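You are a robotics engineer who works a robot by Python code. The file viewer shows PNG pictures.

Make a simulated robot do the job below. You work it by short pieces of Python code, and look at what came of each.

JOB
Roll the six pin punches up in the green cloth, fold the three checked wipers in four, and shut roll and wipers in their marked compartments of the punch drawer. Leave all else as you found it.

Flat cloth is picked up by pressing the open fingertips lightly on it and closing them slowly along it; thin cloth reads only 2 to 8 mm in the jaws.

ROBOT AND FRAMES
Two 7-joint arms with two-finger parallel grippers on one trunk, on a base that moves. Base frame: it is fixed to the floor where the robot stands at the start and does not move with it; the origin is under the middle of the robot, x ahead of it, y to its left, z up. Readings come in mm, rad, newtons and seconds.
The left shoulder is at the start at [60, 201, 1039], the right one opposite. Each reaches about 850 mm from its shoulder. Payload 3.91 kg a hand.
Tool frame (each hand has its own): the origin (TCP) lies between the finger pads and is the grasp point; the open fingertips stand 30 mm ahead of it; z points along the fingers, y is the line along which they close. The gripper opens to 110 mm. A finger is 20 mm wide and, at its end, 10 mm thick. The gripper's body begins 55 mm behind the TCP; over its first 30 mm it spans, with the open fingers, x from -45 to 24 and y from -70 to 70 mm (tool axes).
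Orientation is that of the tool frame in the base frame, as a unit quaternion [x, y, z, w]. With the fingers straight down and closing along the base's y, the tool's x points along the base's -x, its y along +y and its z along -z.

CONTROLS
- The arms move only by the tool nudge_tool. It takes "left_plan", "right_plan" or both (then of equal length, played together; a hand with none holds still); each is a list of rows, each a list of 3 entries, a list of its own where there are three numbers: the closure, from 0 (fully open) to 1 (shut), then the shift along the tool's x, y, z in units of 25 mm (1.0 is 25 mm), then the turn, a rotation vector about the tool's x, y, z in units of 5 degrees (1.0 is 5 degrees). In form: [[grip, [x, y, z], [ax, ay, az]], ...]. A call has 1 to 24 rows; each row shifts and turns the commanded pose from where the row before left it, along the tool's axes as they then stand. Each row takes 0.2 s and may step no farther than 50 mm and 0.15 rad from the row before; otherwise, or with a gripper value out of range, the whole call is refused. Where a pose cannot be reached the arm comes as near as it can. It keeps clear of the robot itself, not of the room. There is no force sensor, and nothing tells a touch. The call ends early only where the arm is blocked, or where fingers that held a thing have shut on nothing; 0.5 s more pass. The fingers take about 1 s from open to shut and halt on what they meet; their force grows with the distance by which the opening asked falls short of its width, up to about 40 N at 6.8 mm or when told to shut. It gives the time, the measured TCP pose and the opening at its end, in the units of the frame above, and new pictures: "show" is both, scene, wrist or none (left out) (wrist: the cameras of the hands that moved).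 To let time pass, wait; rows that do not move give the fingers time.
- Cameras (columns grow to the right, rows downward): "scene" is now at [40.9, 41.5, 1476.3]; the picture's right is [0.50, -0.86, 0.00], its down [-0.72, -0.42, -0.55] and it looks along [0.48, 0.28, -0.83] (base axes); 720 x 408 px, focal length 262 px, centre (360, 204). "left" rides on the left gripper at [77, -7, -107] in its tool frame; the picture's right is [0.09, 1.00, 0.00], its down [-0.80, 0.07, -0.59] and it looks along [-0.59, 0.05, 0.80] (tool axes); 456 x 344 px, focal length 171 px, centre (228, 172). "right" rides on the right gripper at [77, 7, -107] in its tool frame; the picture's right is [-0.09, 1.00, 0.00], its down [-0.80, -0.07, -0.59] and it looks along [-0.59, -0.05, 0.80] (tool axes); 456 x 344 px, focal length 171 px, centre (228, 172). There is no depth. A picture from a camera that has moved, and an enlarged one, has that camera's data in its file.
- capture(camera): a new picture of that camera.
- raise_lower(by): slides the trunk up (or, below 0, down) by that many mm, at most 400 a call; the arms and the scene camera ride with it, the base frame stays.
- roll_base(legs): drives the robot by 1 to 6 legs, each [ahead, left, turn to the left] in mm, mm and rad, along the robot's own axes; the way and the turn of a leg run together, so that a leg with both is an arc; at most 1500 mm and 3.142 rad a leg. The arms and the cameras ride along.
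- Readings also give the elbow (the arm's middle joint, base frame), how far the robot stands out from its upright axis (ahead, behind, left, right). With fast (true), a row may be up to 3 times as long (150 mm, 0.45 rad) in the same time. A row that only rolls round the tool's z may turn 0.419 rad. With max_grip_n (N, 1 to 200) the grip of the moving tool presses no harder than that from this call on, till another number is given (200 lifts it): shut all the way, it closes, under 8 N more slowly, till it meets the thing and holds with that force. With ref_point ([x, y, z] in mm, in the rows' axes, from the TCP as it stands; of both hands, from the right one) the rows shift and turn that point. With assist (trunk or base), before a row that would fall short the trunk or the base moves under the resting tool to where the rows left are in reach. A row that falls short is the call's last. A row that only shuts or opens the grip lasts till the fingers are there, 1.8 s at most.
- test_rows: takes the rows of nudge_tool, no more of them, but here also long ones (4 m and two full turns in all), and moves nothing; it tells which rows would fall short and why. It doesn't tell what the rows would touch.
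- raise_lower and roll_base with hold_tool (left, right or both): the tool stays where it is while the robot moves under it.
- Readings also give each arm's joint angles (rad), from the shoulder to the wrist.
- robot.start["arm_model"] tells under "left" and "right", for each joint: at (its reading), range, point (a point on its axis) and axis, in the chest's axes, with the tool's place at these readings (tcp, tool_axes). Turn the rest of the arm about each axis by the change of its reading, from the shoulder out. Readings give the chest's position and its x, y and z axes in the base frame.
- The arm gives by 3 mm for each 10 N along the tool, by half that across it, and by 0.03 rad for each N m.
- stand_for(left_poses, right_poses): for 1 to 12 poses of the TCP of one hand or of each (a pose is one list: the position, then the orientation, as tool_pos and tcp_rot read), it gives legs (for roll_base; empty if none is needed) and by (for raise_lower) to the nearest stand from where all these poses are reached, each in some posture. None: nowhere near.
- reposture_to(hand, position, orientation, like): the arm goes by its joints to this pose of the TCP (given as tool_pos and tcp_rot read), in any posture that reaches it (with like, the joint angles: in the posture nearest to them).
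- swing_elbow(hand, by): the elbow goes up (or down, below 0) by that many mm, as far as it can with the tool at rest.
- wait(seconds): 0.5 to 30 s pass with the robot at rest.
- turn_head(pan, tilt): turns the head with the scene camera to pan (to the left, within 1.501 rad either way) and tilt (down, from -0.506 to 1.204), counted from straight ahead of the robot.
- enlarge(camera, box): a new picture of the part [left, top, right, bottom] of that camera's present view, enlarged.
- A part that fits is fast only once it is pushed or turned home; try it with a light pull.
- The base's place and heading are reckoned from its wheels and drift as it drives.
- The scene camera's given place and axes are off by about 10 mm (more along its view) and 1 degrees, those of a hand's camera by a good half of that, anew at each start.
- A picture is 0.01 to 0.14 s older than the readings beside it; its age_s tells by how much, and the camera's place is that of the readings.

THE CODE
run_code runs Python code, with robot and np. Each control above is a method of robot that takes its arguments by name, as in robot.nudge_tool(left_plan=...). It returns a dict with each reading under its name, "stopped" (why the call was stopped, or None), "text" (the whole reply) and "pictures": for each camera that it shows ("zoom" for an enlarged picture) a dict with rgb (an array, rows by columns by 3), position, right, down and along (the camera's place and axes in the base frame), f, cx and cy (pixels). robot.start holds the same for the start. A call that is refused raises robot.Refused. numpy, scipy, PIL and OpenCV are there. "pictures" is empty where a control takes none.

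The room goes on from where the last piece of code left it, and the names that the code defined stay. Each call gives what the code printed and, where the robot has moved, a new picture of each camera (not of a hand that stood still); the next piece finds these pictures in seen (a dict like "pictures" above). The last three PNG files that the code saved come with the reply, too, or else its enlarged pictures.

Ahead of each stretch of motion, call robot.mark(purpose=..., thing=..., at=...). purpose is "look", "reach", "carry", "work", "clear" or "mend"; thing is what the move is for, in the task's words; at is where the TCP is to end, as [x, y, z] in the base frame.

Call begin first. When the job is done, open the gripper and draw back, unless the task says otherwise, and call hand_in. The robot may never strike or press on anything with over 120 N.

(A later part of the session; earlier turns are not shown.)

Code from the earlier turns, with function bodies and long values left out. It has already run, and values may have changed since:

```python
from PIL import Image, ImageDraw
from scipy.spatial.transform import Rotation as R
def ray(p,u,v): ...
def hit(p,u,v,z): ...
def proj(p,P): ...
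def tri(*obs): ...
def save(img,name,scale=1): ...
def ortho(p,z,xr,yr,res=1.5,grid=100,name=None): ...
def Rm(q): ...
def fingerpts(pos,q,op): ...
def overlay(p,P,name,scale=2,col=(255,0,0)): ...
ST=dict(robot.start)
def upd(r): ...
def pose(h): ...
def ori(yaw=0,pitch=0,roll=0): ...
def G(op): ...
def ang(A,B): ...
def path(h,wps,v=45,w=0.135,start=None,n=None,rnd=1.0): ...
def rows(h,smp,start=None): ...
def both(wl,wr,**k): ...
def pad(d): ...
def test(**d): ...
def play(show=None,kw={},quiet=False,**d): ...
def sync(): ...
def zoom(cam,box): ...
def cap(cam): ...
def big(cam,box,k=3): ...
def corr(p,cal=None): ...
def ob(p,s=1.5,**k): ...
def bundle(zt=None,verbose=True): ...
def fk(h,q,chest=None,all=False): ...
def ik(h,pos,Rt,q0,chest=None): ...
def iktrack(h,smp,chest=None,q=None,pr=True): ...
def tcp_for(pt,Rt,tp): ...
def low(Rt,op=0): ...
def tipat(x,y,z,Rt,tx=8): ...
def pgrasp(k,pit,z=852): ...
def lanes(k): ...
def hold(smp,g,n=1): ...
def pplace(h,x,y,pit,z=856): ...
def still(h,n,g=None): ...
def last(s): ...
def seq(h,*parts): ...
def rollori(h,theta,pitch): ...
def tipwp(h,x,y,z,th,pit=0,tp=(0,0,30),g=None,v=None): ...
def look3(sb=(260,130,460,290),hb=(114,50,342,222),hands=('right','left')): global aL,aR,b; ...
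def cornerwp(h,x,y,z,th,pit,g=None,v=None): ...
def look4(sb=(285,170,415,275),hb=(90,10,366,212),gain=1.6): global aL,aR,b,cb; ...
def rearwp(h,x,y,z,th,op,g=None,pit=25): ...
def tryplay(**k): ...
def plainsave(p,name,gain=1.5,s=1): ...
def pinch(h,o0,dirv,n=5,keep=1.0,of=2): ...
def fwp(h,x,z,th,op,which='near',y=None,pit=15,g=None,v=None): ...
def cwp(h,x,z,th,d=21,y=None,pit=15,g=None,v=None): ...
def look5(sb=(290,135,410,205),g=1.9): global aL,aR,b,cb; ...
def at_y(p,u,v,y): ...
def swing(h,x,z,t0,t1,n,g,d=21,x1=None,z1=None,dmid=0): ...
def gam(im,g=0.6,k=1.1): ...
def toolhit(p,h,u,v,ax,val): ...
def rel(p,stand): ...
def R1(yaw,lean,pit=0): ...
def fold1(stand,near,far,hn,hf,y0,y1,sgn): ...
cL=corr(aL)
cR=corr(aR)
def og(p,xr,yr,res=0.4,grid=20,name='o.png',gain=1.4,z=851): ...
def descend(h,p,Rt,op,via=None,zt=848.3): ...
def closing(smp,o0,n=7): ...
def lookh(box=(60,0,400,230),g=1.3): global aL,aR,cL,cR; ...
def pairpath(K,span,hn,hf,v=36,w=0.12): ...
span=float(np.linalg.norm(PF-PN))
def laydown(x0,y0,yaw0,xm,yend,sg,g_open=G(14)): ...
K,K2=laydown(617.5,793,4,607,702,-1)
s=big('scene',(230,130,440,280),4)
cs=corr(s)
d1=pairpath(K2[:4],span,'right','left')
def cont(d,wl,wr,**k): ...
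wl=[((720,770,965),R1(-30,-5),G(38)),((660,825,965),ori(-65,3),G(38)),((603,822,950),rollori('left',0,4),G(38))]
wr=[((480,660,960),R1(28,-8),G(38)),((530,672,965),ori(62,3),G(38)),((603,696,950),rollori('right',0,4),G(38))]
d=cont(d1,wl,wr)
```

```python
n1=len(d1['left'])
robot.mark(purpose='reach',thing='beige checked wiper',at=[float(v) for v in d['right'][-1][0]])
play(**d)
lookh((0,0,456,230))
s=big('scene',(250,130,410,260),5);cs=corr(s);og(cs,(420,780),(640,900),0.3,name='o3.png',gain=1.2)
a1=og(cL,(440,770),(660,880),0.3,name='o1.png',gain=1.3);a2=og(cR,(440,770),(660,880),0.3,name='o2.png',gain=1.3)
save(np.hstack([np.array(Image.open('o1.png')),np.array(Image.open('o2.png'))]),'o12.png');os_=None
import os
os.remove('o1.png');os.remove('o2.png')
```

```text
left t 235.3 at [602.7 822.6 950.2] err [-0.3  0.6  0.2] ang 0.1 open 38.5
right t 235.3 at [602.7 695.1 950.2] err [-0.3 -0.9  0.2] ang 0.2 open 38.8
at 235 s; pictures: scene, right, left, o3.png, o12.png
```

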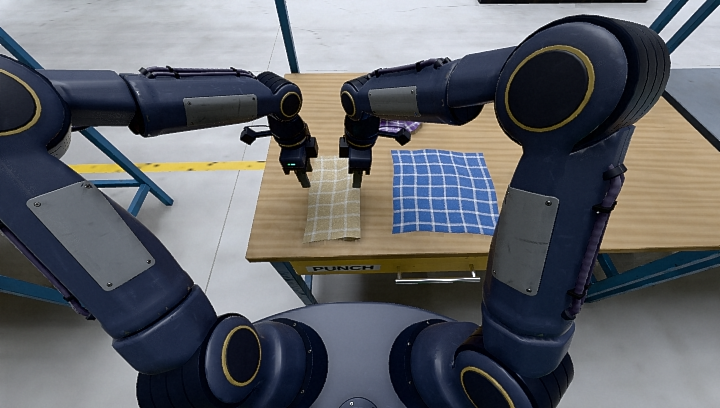

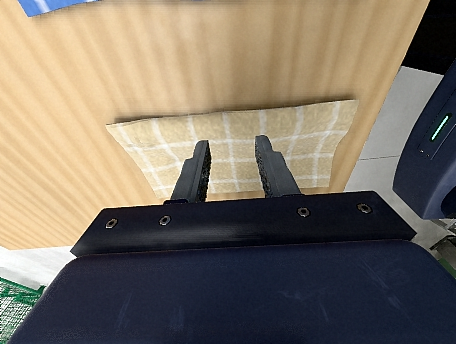

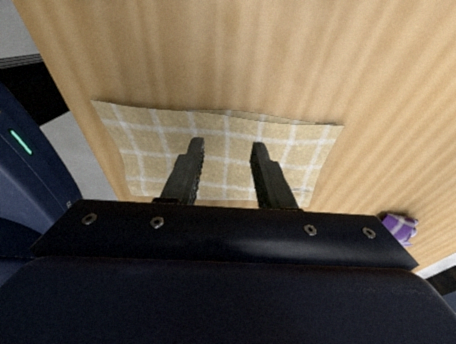

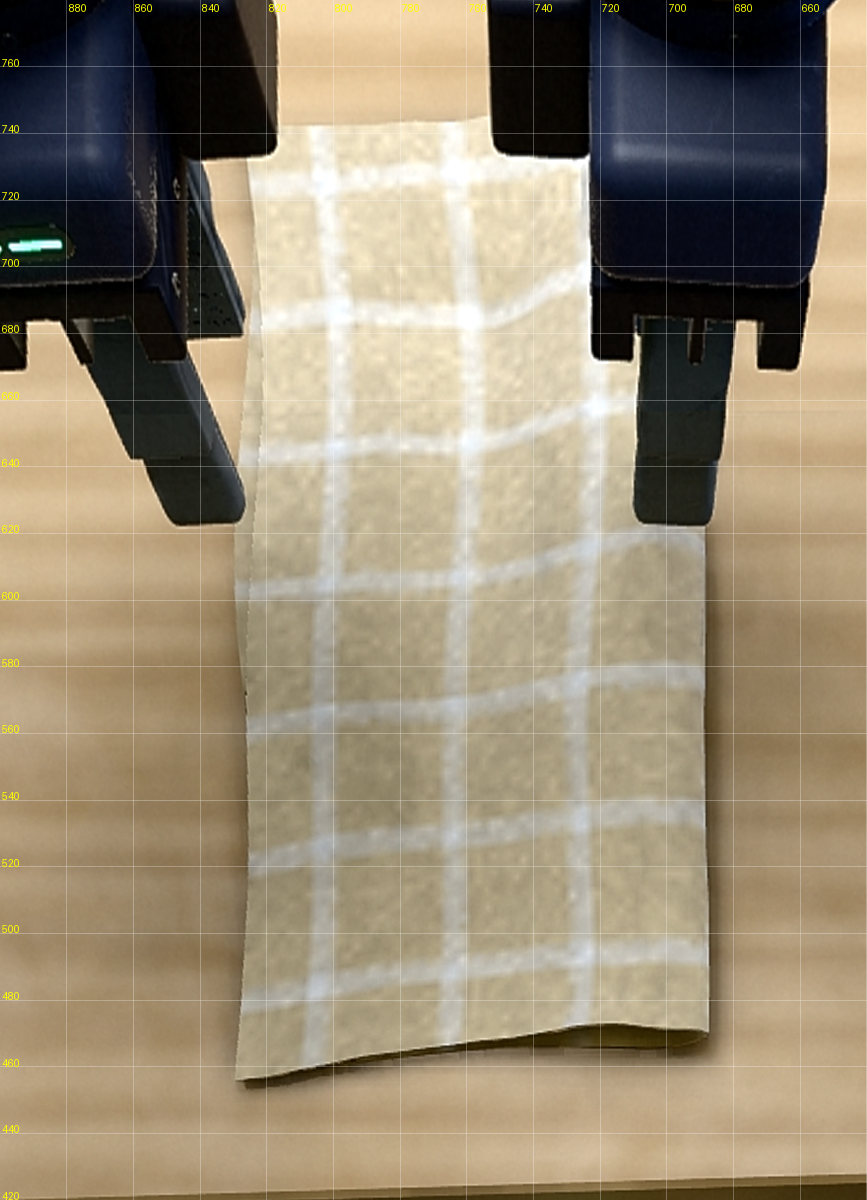

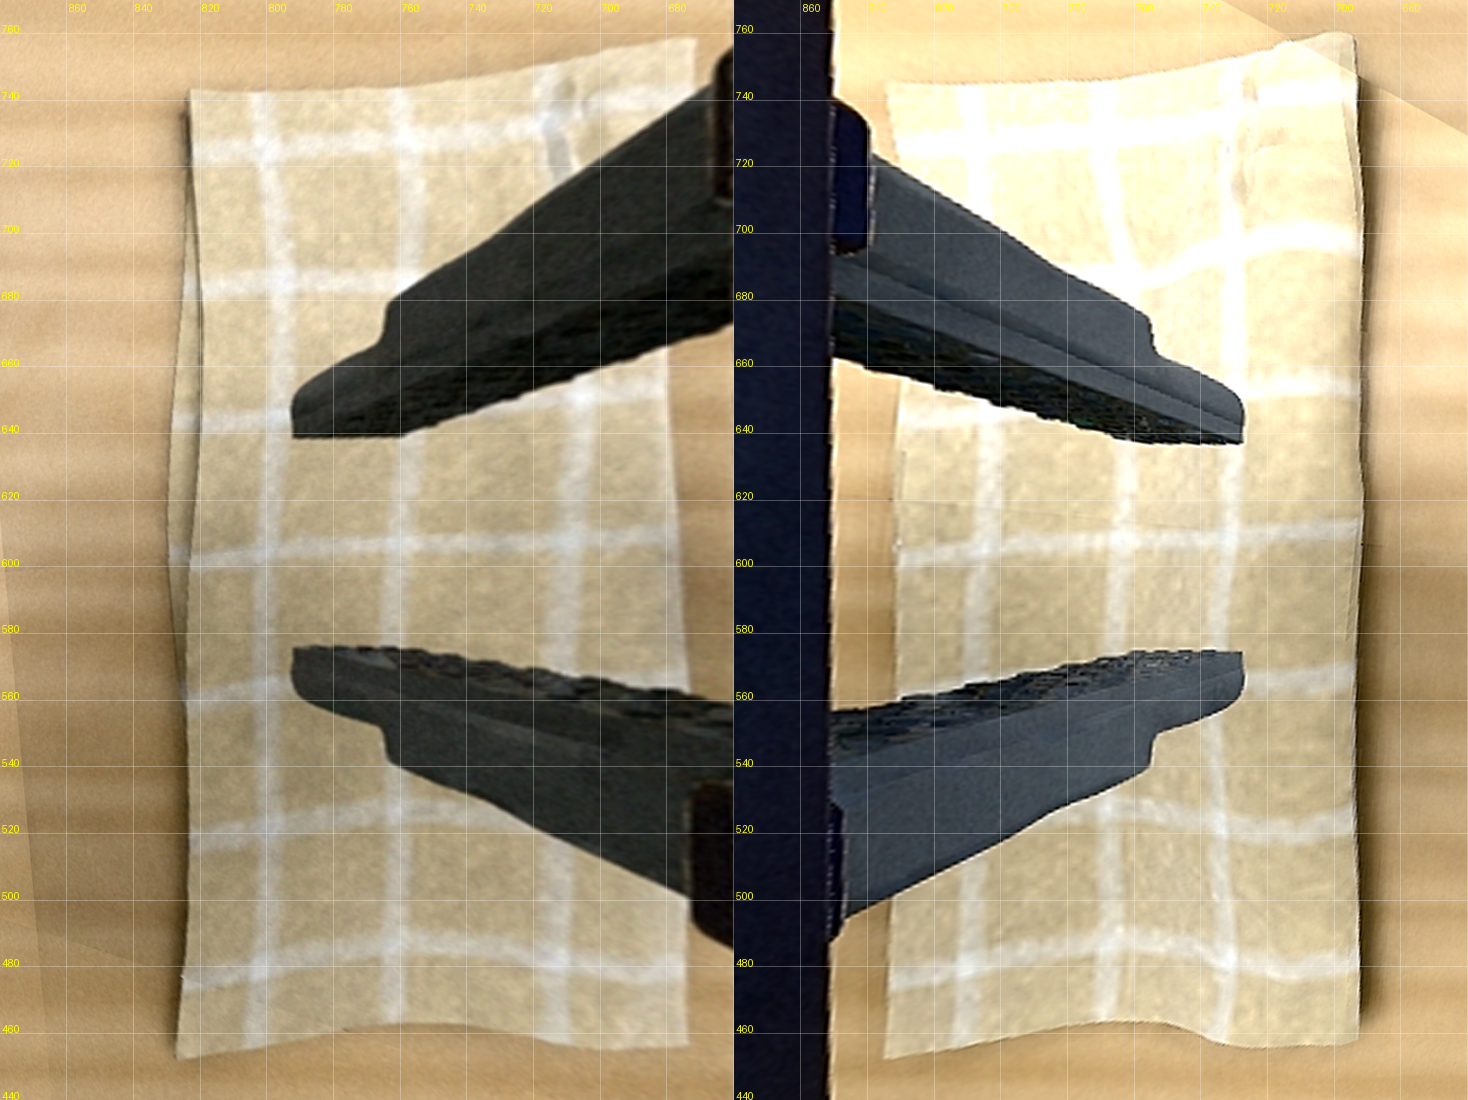

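```python
def R2(h,yaw,th,pit): return R.from_euler('z',yaw,degrees=True).as_matrix()@rollori(h,th,pit)
def descend2(h,c,yaw,pit,op,zt=848.8):
    """c: place of the fingertips' outer corner line"""
    Rt=R2(h,yaw,0,pit);p=tcp_for((c[0],c[1],0),Rt,(10,0,30))
    return descend(h,p,Rt,op,zt=zt)
d=both(descend2('left',(598,828.5),3,8,40),descend2('right',(605,689),3,3,40))
d={h:closing(s,40,8) for h,s in d.items()}
robot.mark(purpose='reach',thing='beige checked wiper',at=[float(v) for v in d['right'][-1][0]])
play(**d)
aL=big('left',(150,80,310,210),5);aR=big('right',(150,80,310,210),5)
save((np.hstack([aL['rgb'],aR['rgb']])*1.4).clip(0,255),'a.png')
s=big('scene',(290,150,380,250),6);cs=corr(s);plainsave(s,'s.png',1.3,1.6)
```

```text
left t 244.0 at [598.3 822.3 882.9] err [ 0.  -0.5  3. ] ang 0.3 open 2.5
right t 244.0 at [605.4 696.9 881.9] err [ 0.8 -0.5  2.6] ang 0.5 open 7.8
at 244 s; pictures: scene, right, left, a.png, s.png
```

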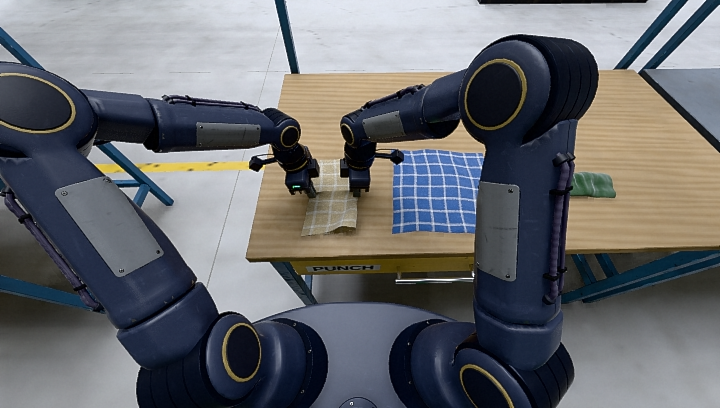

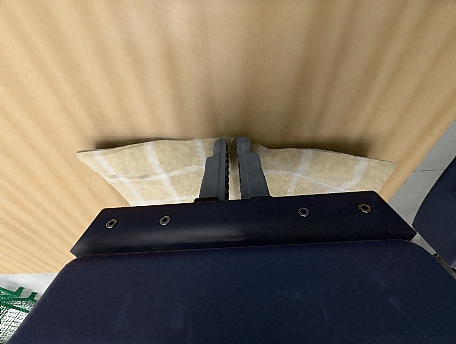

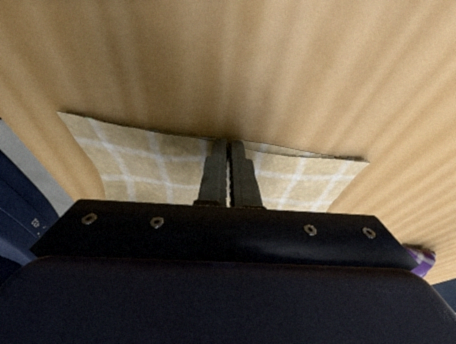

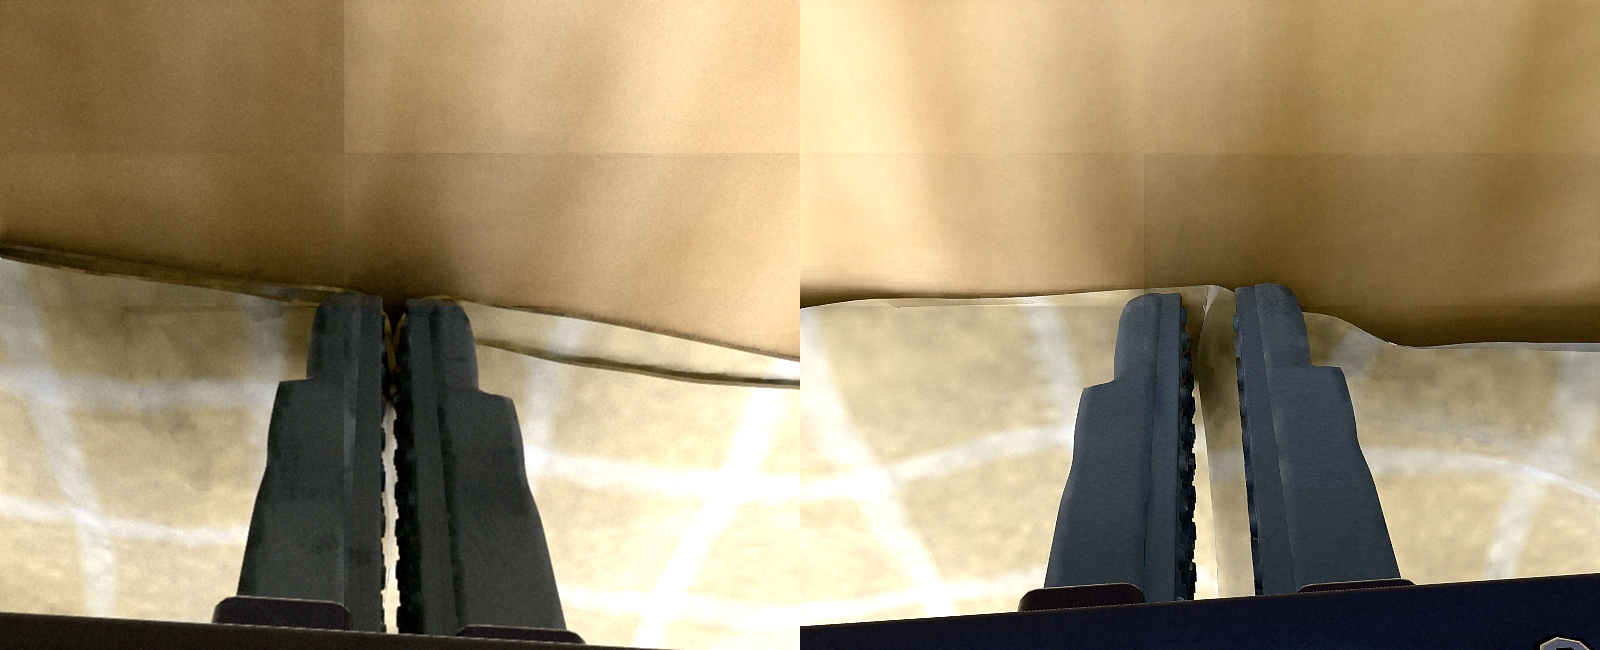

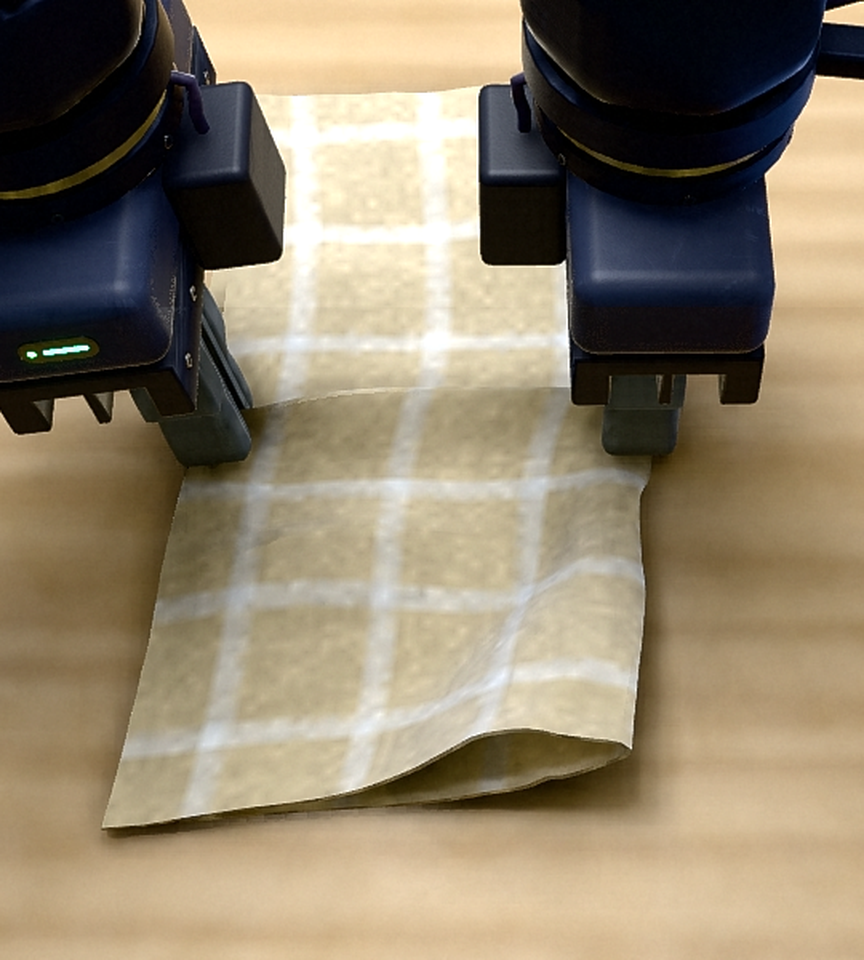

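```python
aL=big('left',(40,90,400,200),4);cL=corr(aL);plainsave(aL,'a.png',1.4)
og(cL,(440,770),(760,860),0.2,name='o1.png',gain=1.4,grid=10)
im=np.array(Image.open('o1.png'));save(np.rot90(im,-1),'o1.png')
```

```text
at 244 s; pictures: a.png, o1.png
```

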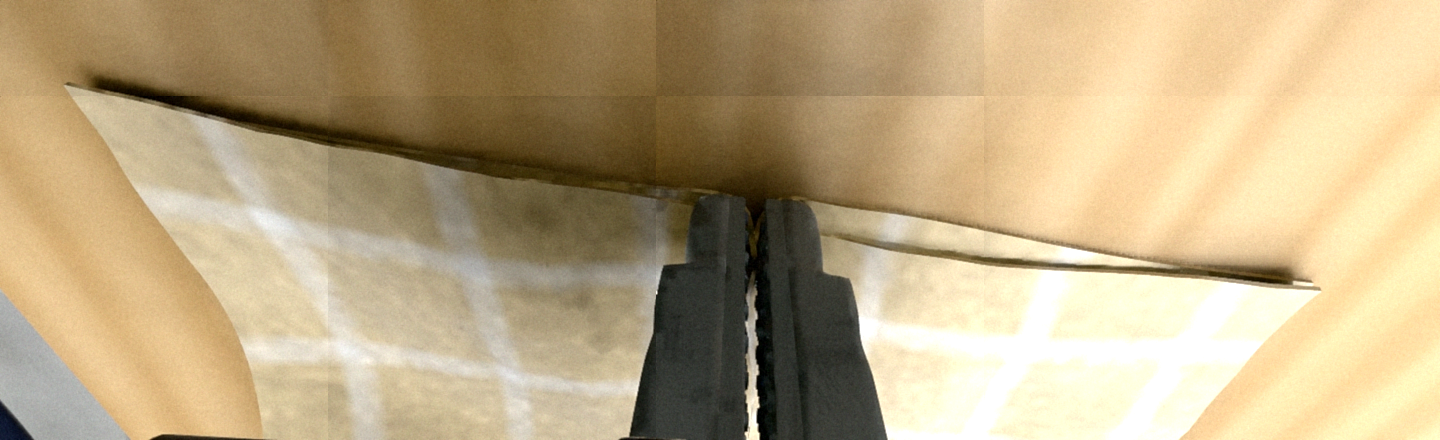

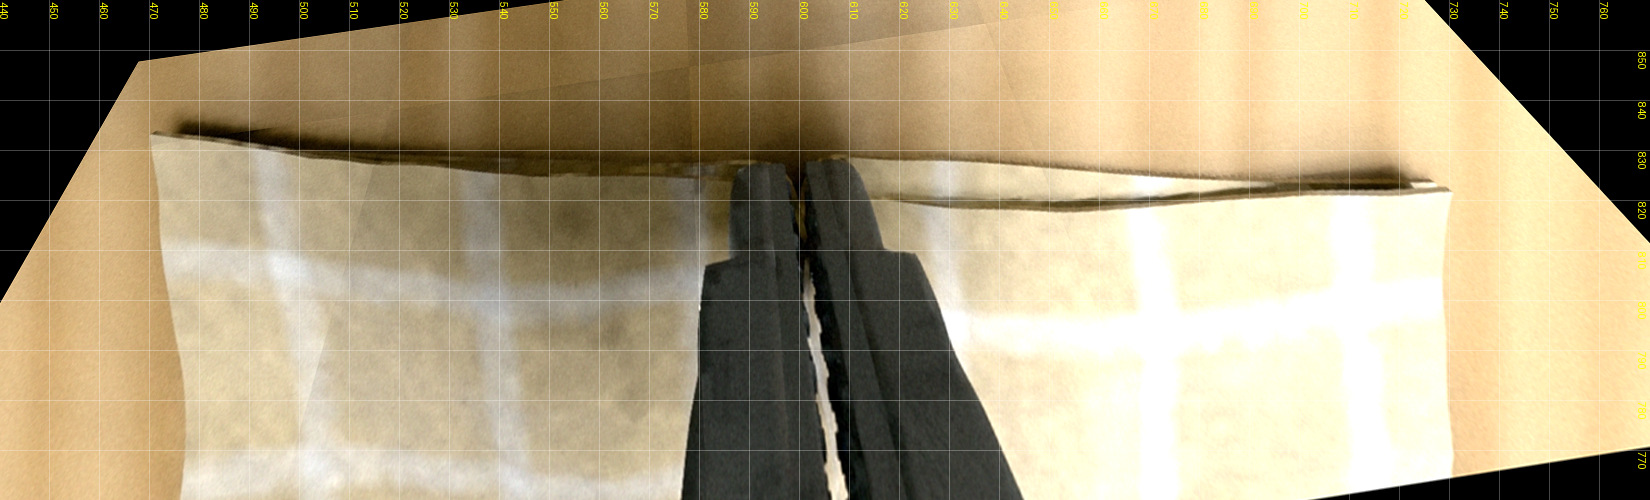

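```python
def pair2(K,span,pl_,pr_,v=36,w=0.12):
    """K: (x,y,z,yaw,theta,grip[,v]) of the midpoint between the outer fingertip corners; hands side by side"""
    W={'left':[],'right':[]}
    for k in K:
        x,y,z,yaw,th,g=k[:6];e=np.array([-np.sin(np.radians(yaw)),np.cos(np.radians(yaw)),0])
        for h,sg,pit in(('left',1,pl_),('right',-1,pr_)):
            Rt=R2(h,yaw,th,pit)
            W[h].append((tcp_for(np.array([x,y,z])+sg*e*span/2,Rt,(10,0,30)),Rt,g)+tuple(k[6:]))
    return both(W['left'],W['right'],v=v,w=w)
span2=139.7
Ka=[(601.5,758.7,862,3,0,1.,14),(615,772,910,2.5,0,1.),(660,825,972,1,0,1.),(690,845,997,0,0,1.)]
Kb=[(690-s,845,z,0,l,1.,v) for s,z,l,v in ((32,983,3,28),(64,966,8,28),(104,929,17,30),(145,888,26,30),(176,864,33,26),(185,860,35,12))]
Kc=[(504,845,862,0,35,G(10),2),(498,845,864,0,35,G(16),8),(484,845,869,0,31,G(22),14),(474,845,900,0,18,G(30),30),(490,845,935,0,5,G(38),30)]
test(**pair2(Ka+Kb+Kc,span2,8,3))
d=pair2(Ka,span2,8,3)
robot.mark(purpose='work',thing='beige checked wiper',at=[488.,783.,885.])
play(**d)
s=big('scene',(220,90,400,230),5);cs=corr(s);plainsave(s,'s.png',1.3,1.4)
lookh((0,0,456,230))
```

```text
24 rows; every row is in reach
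left t 246.1 at [ 689.5  910.  1027.9] err [-0.5  0.9 -0.2] ang 0.4 open 2.5
right t 246.1 at [ 689.8  783.8 1028. ] err [-0.2  0.2  0.5] ang 0.1 open 1.8
at 249 s; pictures: scene, right, left, s.png
```

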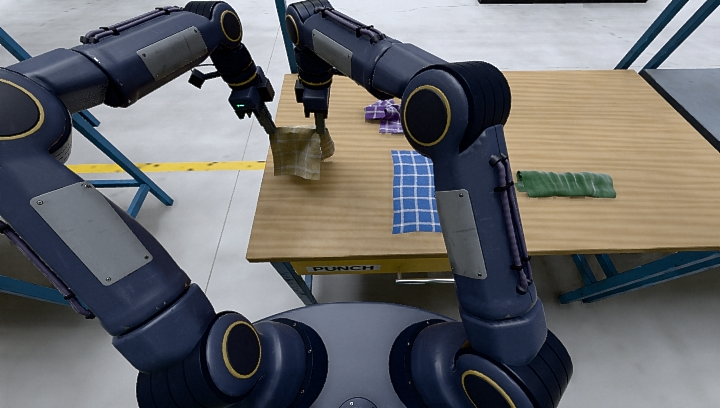

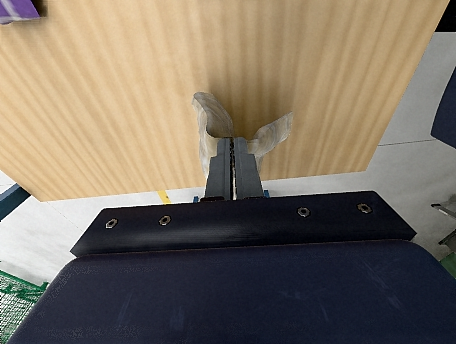

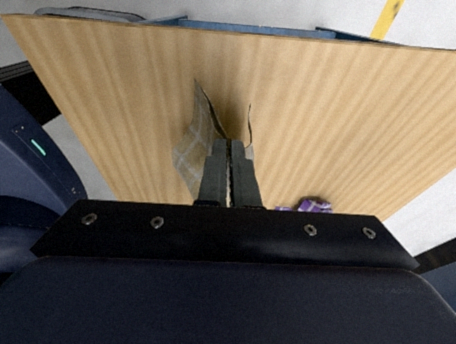

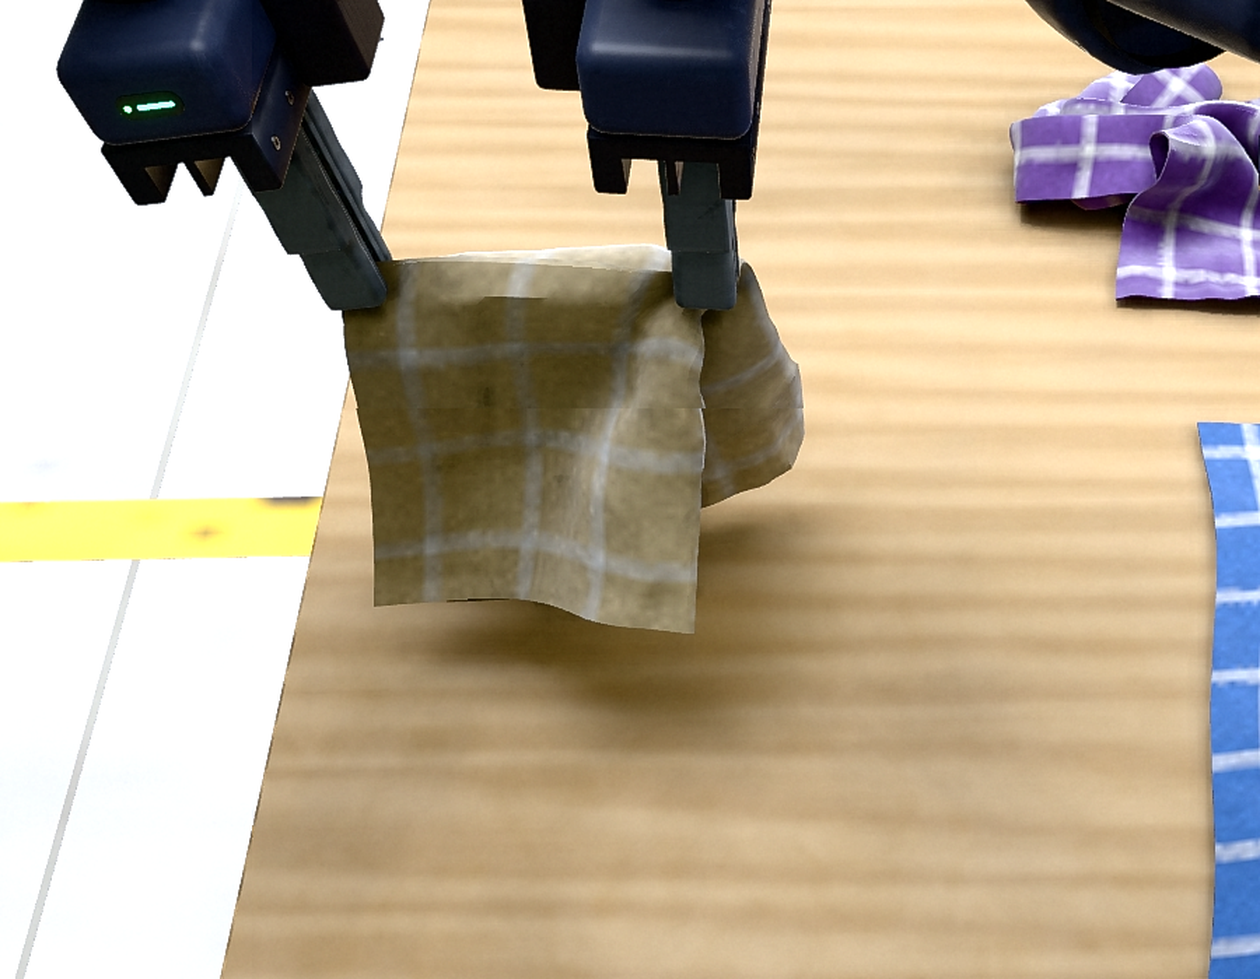

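```python
aL=big('left',(150,50,310,210),4);aR=big('right',(160,70,320,210),4);cL=corr(aL);cR=corr(aR)
im=np.zeros((640,1280,3));im[:,:640]=aL['rgb'];im[:560,640:]=aR['rgb'];save((im*1.3).clip(0,255),'a.png',1.2)
print(tri((cs,374/1.4,605/1.4),(cL,(196-150)*4,(80-50)*4)))
print(tri((cs,695/1.4,632/1.4),(cR,(292-160)*4,(113-70)*4)))
print(tri((cs,792/1.4,466/1.4),(cR,(197-160)*4,(93-70)*4)))
```

```text
(array([645.4, 924.7, 876.7]), [3.2, 3.2])
(array([610.4, 796.5, 904.1]), [1.6, 1.6])
(array([740.5, 772.4, 851.7]), [1.9, 1.9])
at 249 s; pictures: a.png
```

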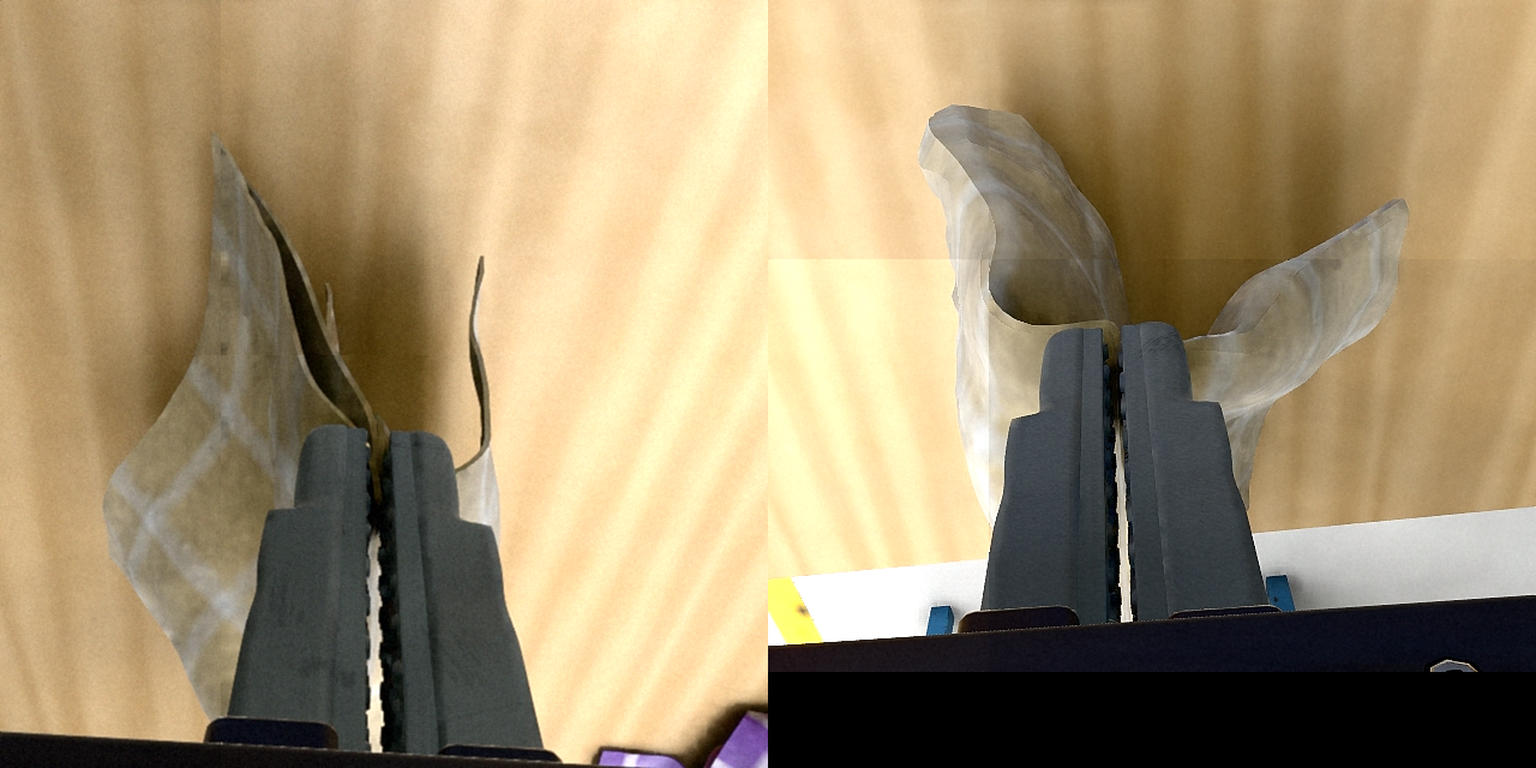

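```python
d=pair2([(690,845,994,0,48,1.)],span2,8,3,w=0.13)
r=test(**d)
if 'every row' in r['text']:
    play(**d)
    s=big('scene',(220,90,400,230),5);cs=corr(s);plainsave(s,'s.png',1.3,1.4)
    aL=big('left',(130,50,330,210),4);aR=big('right',(130,50,330,210),4);cL=corr(aL);cR=corr(aR)
    save((np.hstack([aL['rgb'],aR['rgb']])*1.3).clip(0,255),'a.png')
```

```text
8 rows; every row is in reach
left t 250.8 at [ 666.6  909.5 1014.7] err [-0.3  0.4 -0.1] ang 0.3 open 2.5
right t 250.8 at [ 667.6  783.5 1014.7] err [ 0.3 -0.1  0.3] ang 0.3 open 1.8
at 251 s; pictures: scene, right, left, s.png, a.png
```

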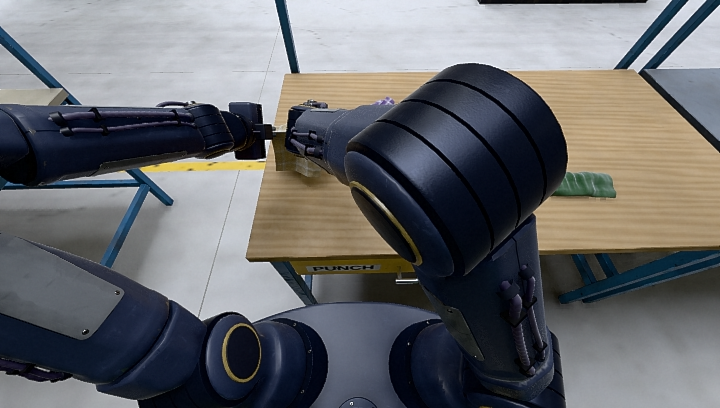

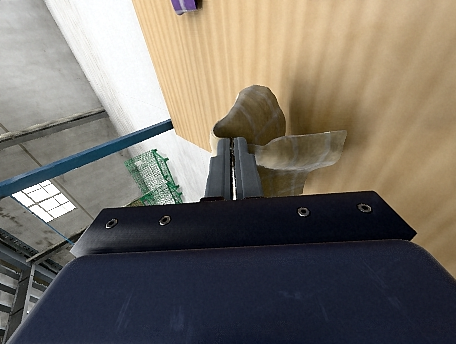

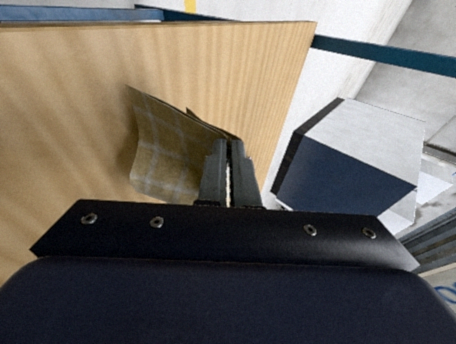

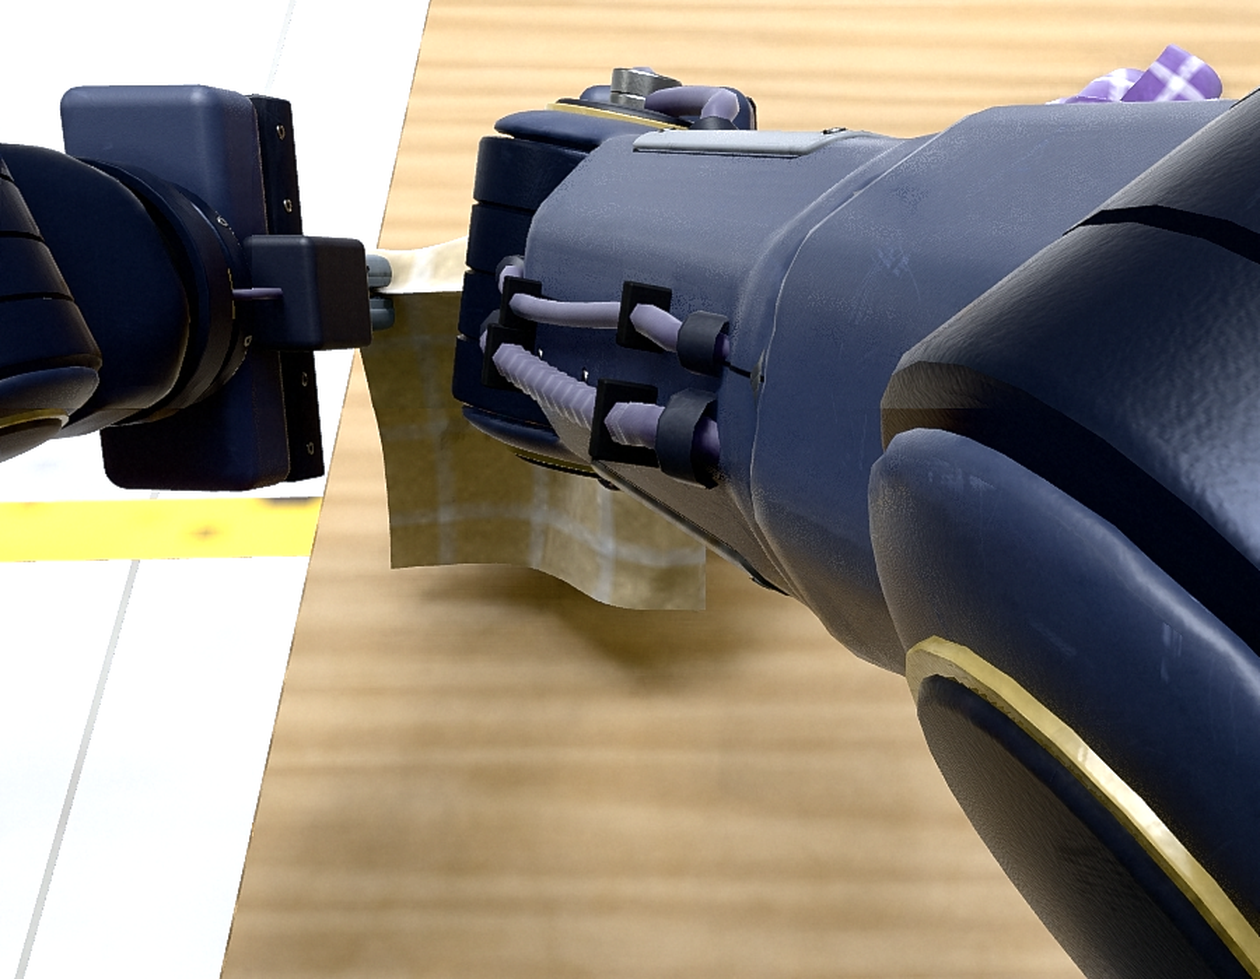

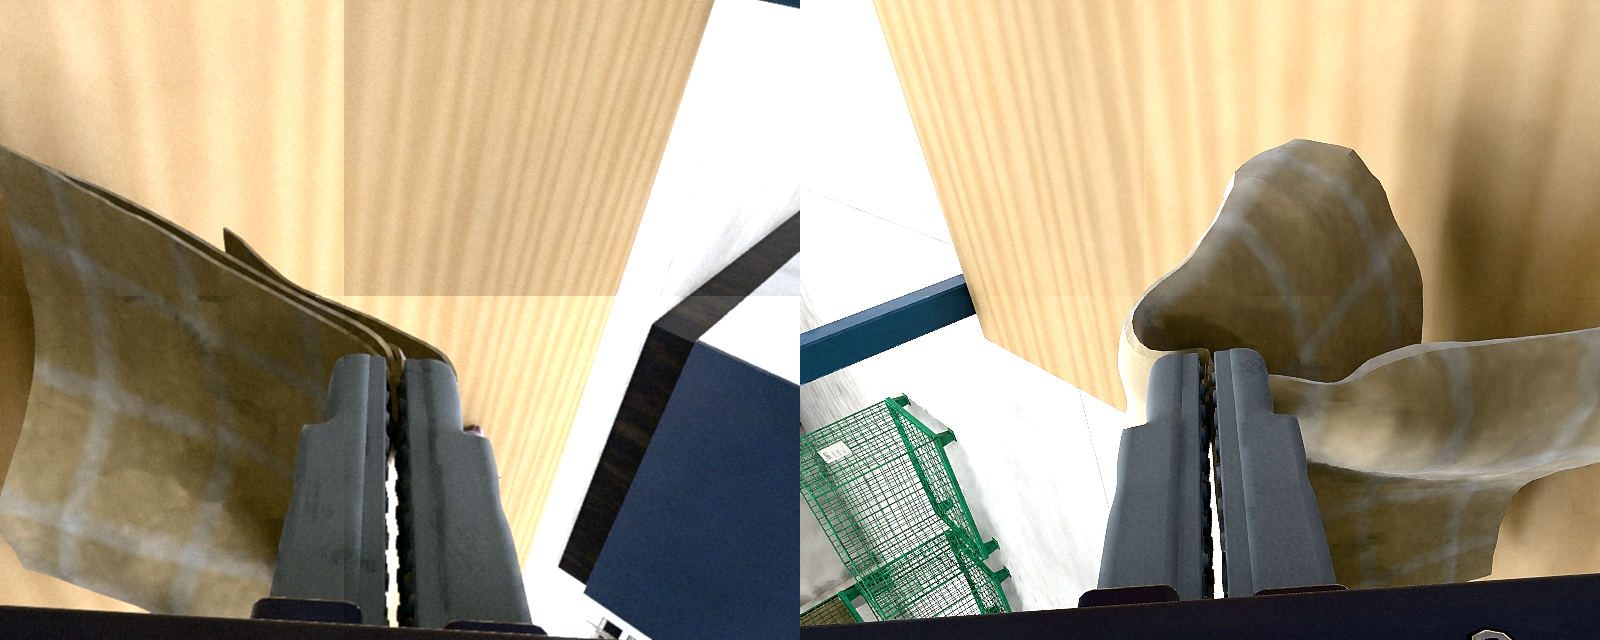

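```python
L=corr(cap('left'));Rr_=corr(cap('right'))
print(tri((cs,391/1.4,568/1.4),(L,127,86)))
print(tri((cs,705/1.4,609/1.4),(Rr_,347,130)))
aL=big('left',(100,60,280,220),4);aR=big('right',(190,60,370,220),4);cL=corr(aL);cR=corr(aR)
save(gam(np.hstack([aL['rgb'],aR['rgb']]),0.7,1.1),'a.png',1.15)
for u,v in ((186,107),): print([hit(L,u,v,z) for z in (860,870,880)])
for u,v in ((254,85),(286,130),(284,110)): print([hit(Rr_,u,v,z) for z in (860,880,900,930)])
```

```text
(array([668.5, 926.2, 868.7]), [1.3, 1.3])
(array([634.2, 796.1, 885.7]), [0.9, 0.9])
[array([746.4, 880.4, 860. ]), array([739.4, 885.8, 870. ]), array([732.3, 891.2, 880. ])]
[array([782.8, 774.4, 860. ]), array([765.4, 768.3, 880. ]), array([748. , 762.1, 900. ]), array([721.9, 752.8, 930. ])]
[array([718.7, 831.6, 860. ]), array([707.1, 820.3, 880. ]), array([695.6, 808.9, 900. ]), array([678.2, 791.9, 930. ])]
[array([725.9, 802.2, 860. ]), array([713.6, 793.5, 880. ]), array([701.4, 784.8, 900. ]), array([683. , 771.8, 930. ])]
at 251 s; pictures: a.png
```

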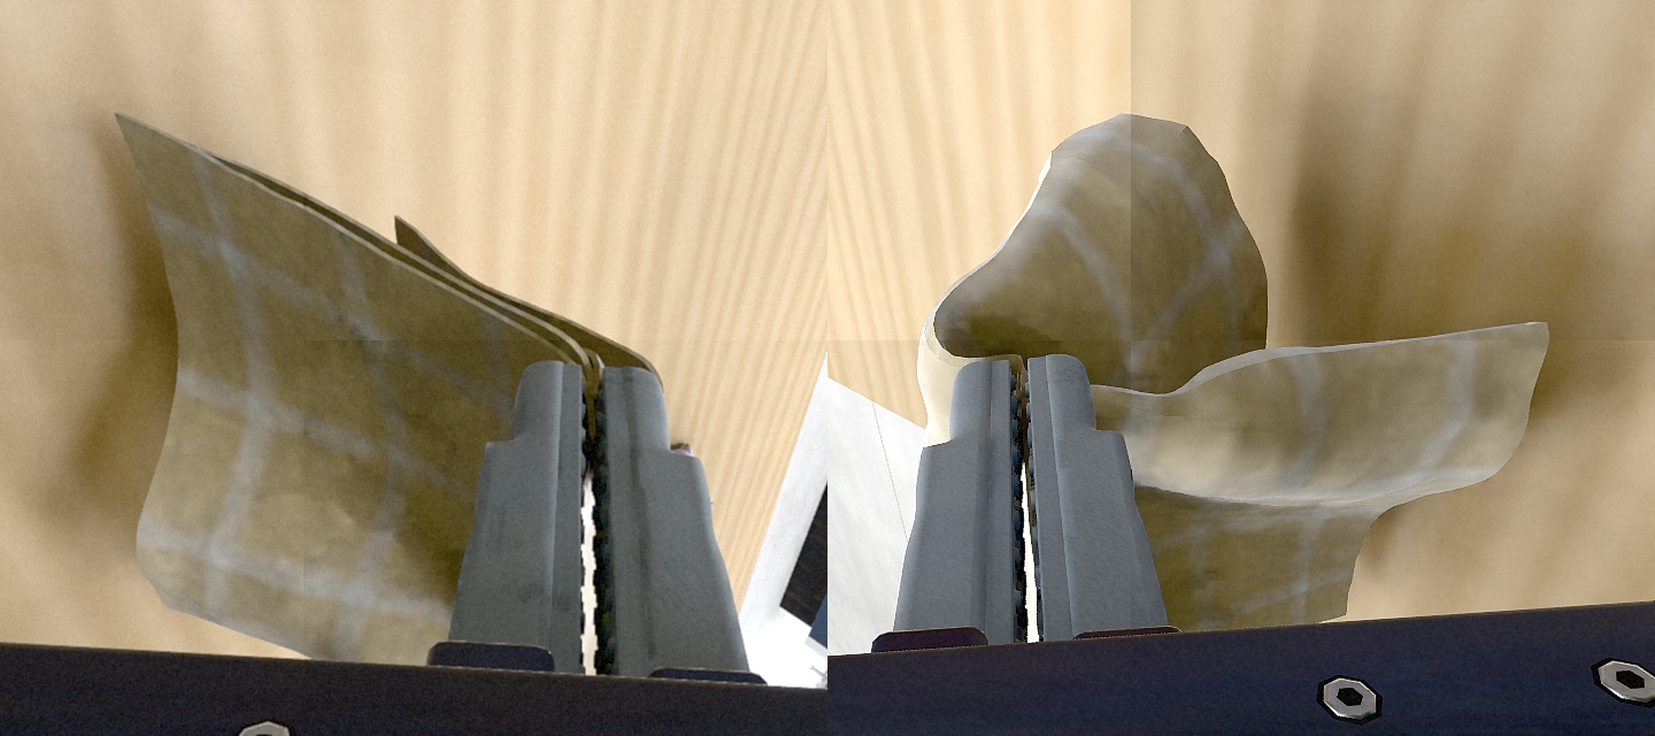

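```python
Kb=[(x,845,z,0,l,1.,v) for x,z,l,v in ((738,990,48,24),(728,974,48,20),(702,960,48,26),(655,961,47,30),(608,936,44,30),(560,892,40,30),(522,865,36,26),(505,860,35,12))]
d=pair2(Kb,span2,8,3)
r=test(**d)
if 'every row' in r['text']:
    play(**d)
    s=big('scene',(240,140,400,270),5);cs=corr(s);plainsave(s,'s.png',1.3,1.4)
    aL=big('left',(130,50,370,210),3);aR=big('right',(90,50,330,210),3);cL=corr(aL);cR=corr(aR)
    save((np.hstack([aL['rgb'],aR['rgb']])*1.3).clip(0,255),'a.png')
```

```text
14 rows; every row is in reach
left t 255.1 at [486.9 908.9 886.2] err [-0.3 -0.2  0.7] ang 0.2 open 2.5
right t 255.1 at [487.4 783.5 885.1] err [-0.1 -0.1  0.1] ang 0.6 open 1.8
at 255 s; pictures: scene, right, left, s.png, a.png
```

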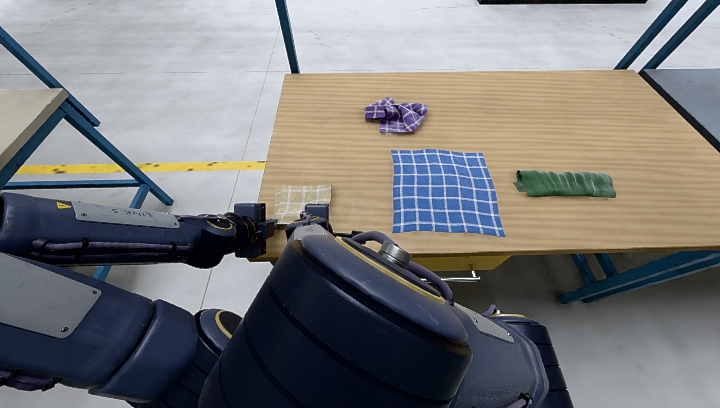

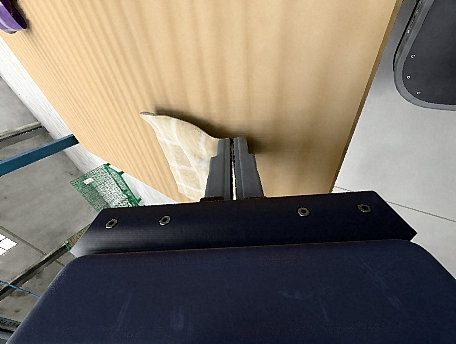

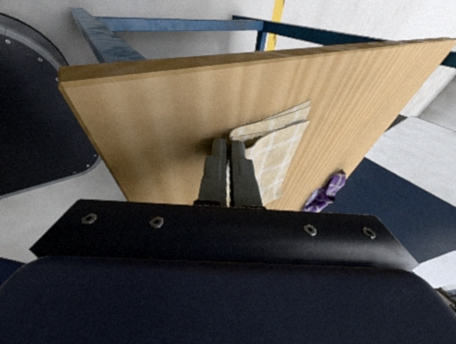

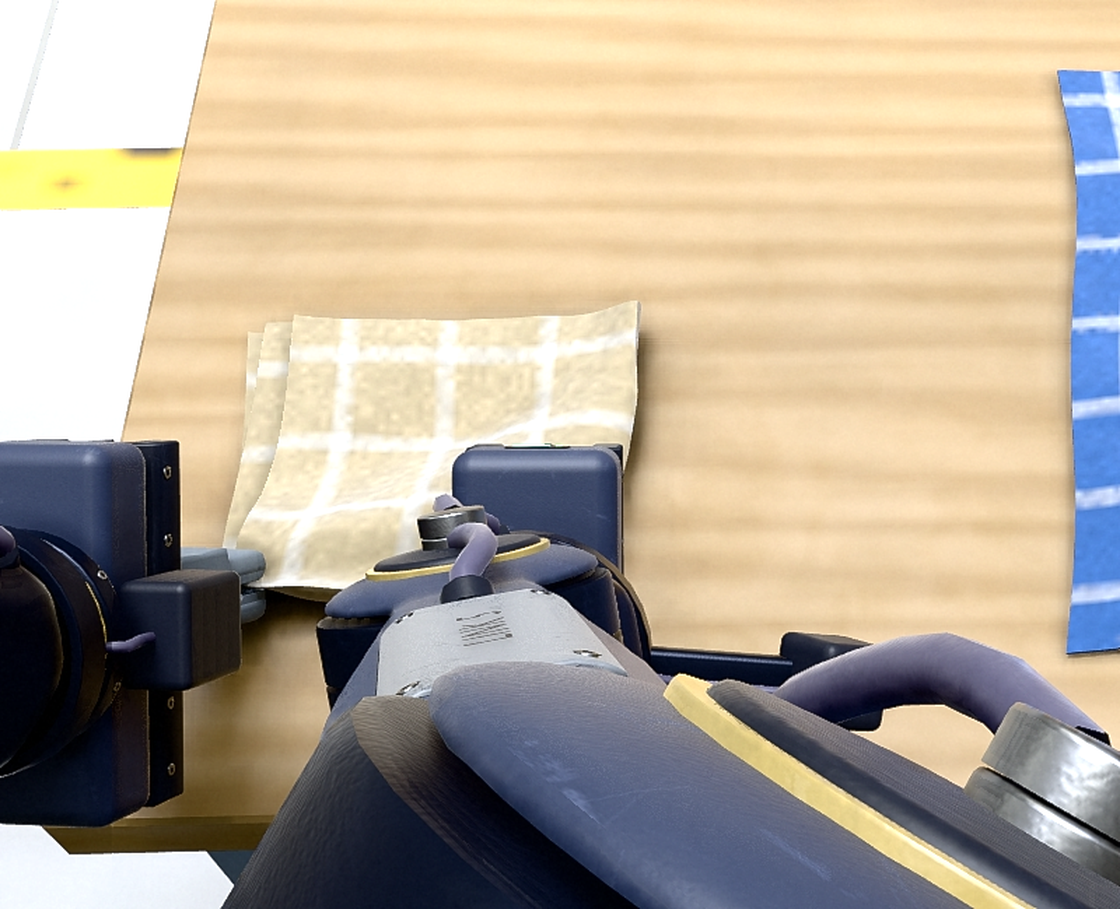

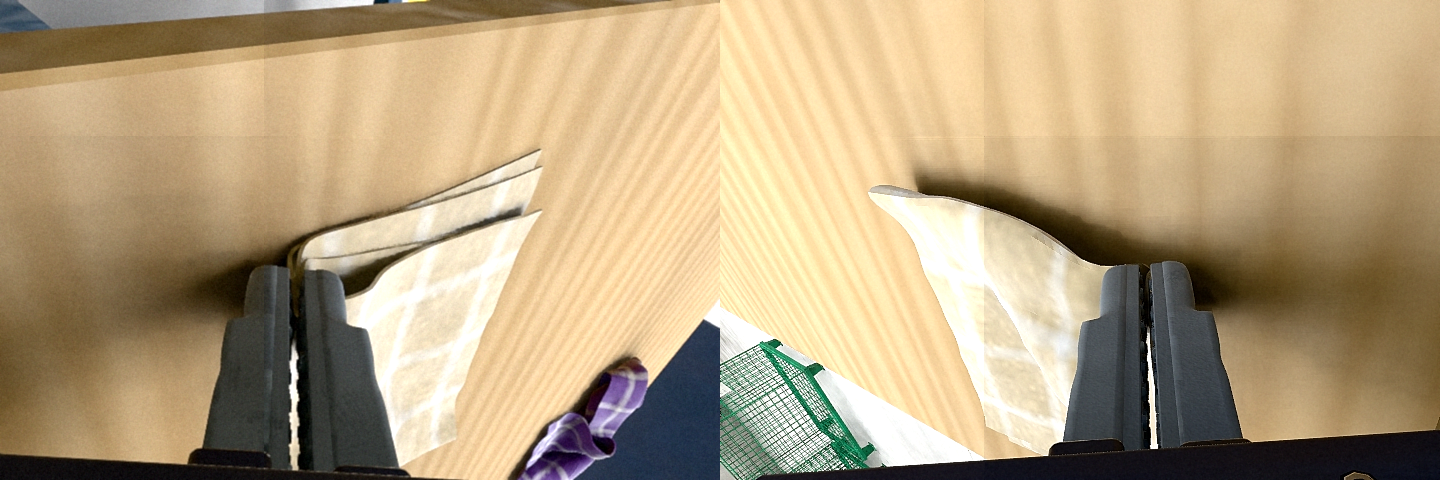

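```python
pz1=corr(zoom('scene',(350,85,445,140)));plainsave(pz1,'p1.png',1.3,2)
Kc=[(504,845,862,0,35,G(10),2),(498,845,864,0,35,G(16),8),(484,845,869,0,31,G(22),14),(476,845,900,0,18,G(30),30)]
d1=pair2(Kc,span2,8,3)
base=np.array(ST['robot x, y, heading'][:2]+[0]);standB=(150,490)
wl=[((560,900,965),ori(-68,6),G(38)),((690,790,970),ori(-30,2),G(38)),(rel((756,455,965),standB),ori(-2.4),G(38))]
wr=[((480,740,965),ori(68,3),G(38)),((480,690,968),ori(30,2),G(38)),(rel((498,466,965),standB),ori(-2.4),G(38))]
d=cont(d1,wl,wr)
r=test(**d)
```

```text
20 rows; every row is in reach
at 255 s; pictures: scene, p1.png
```

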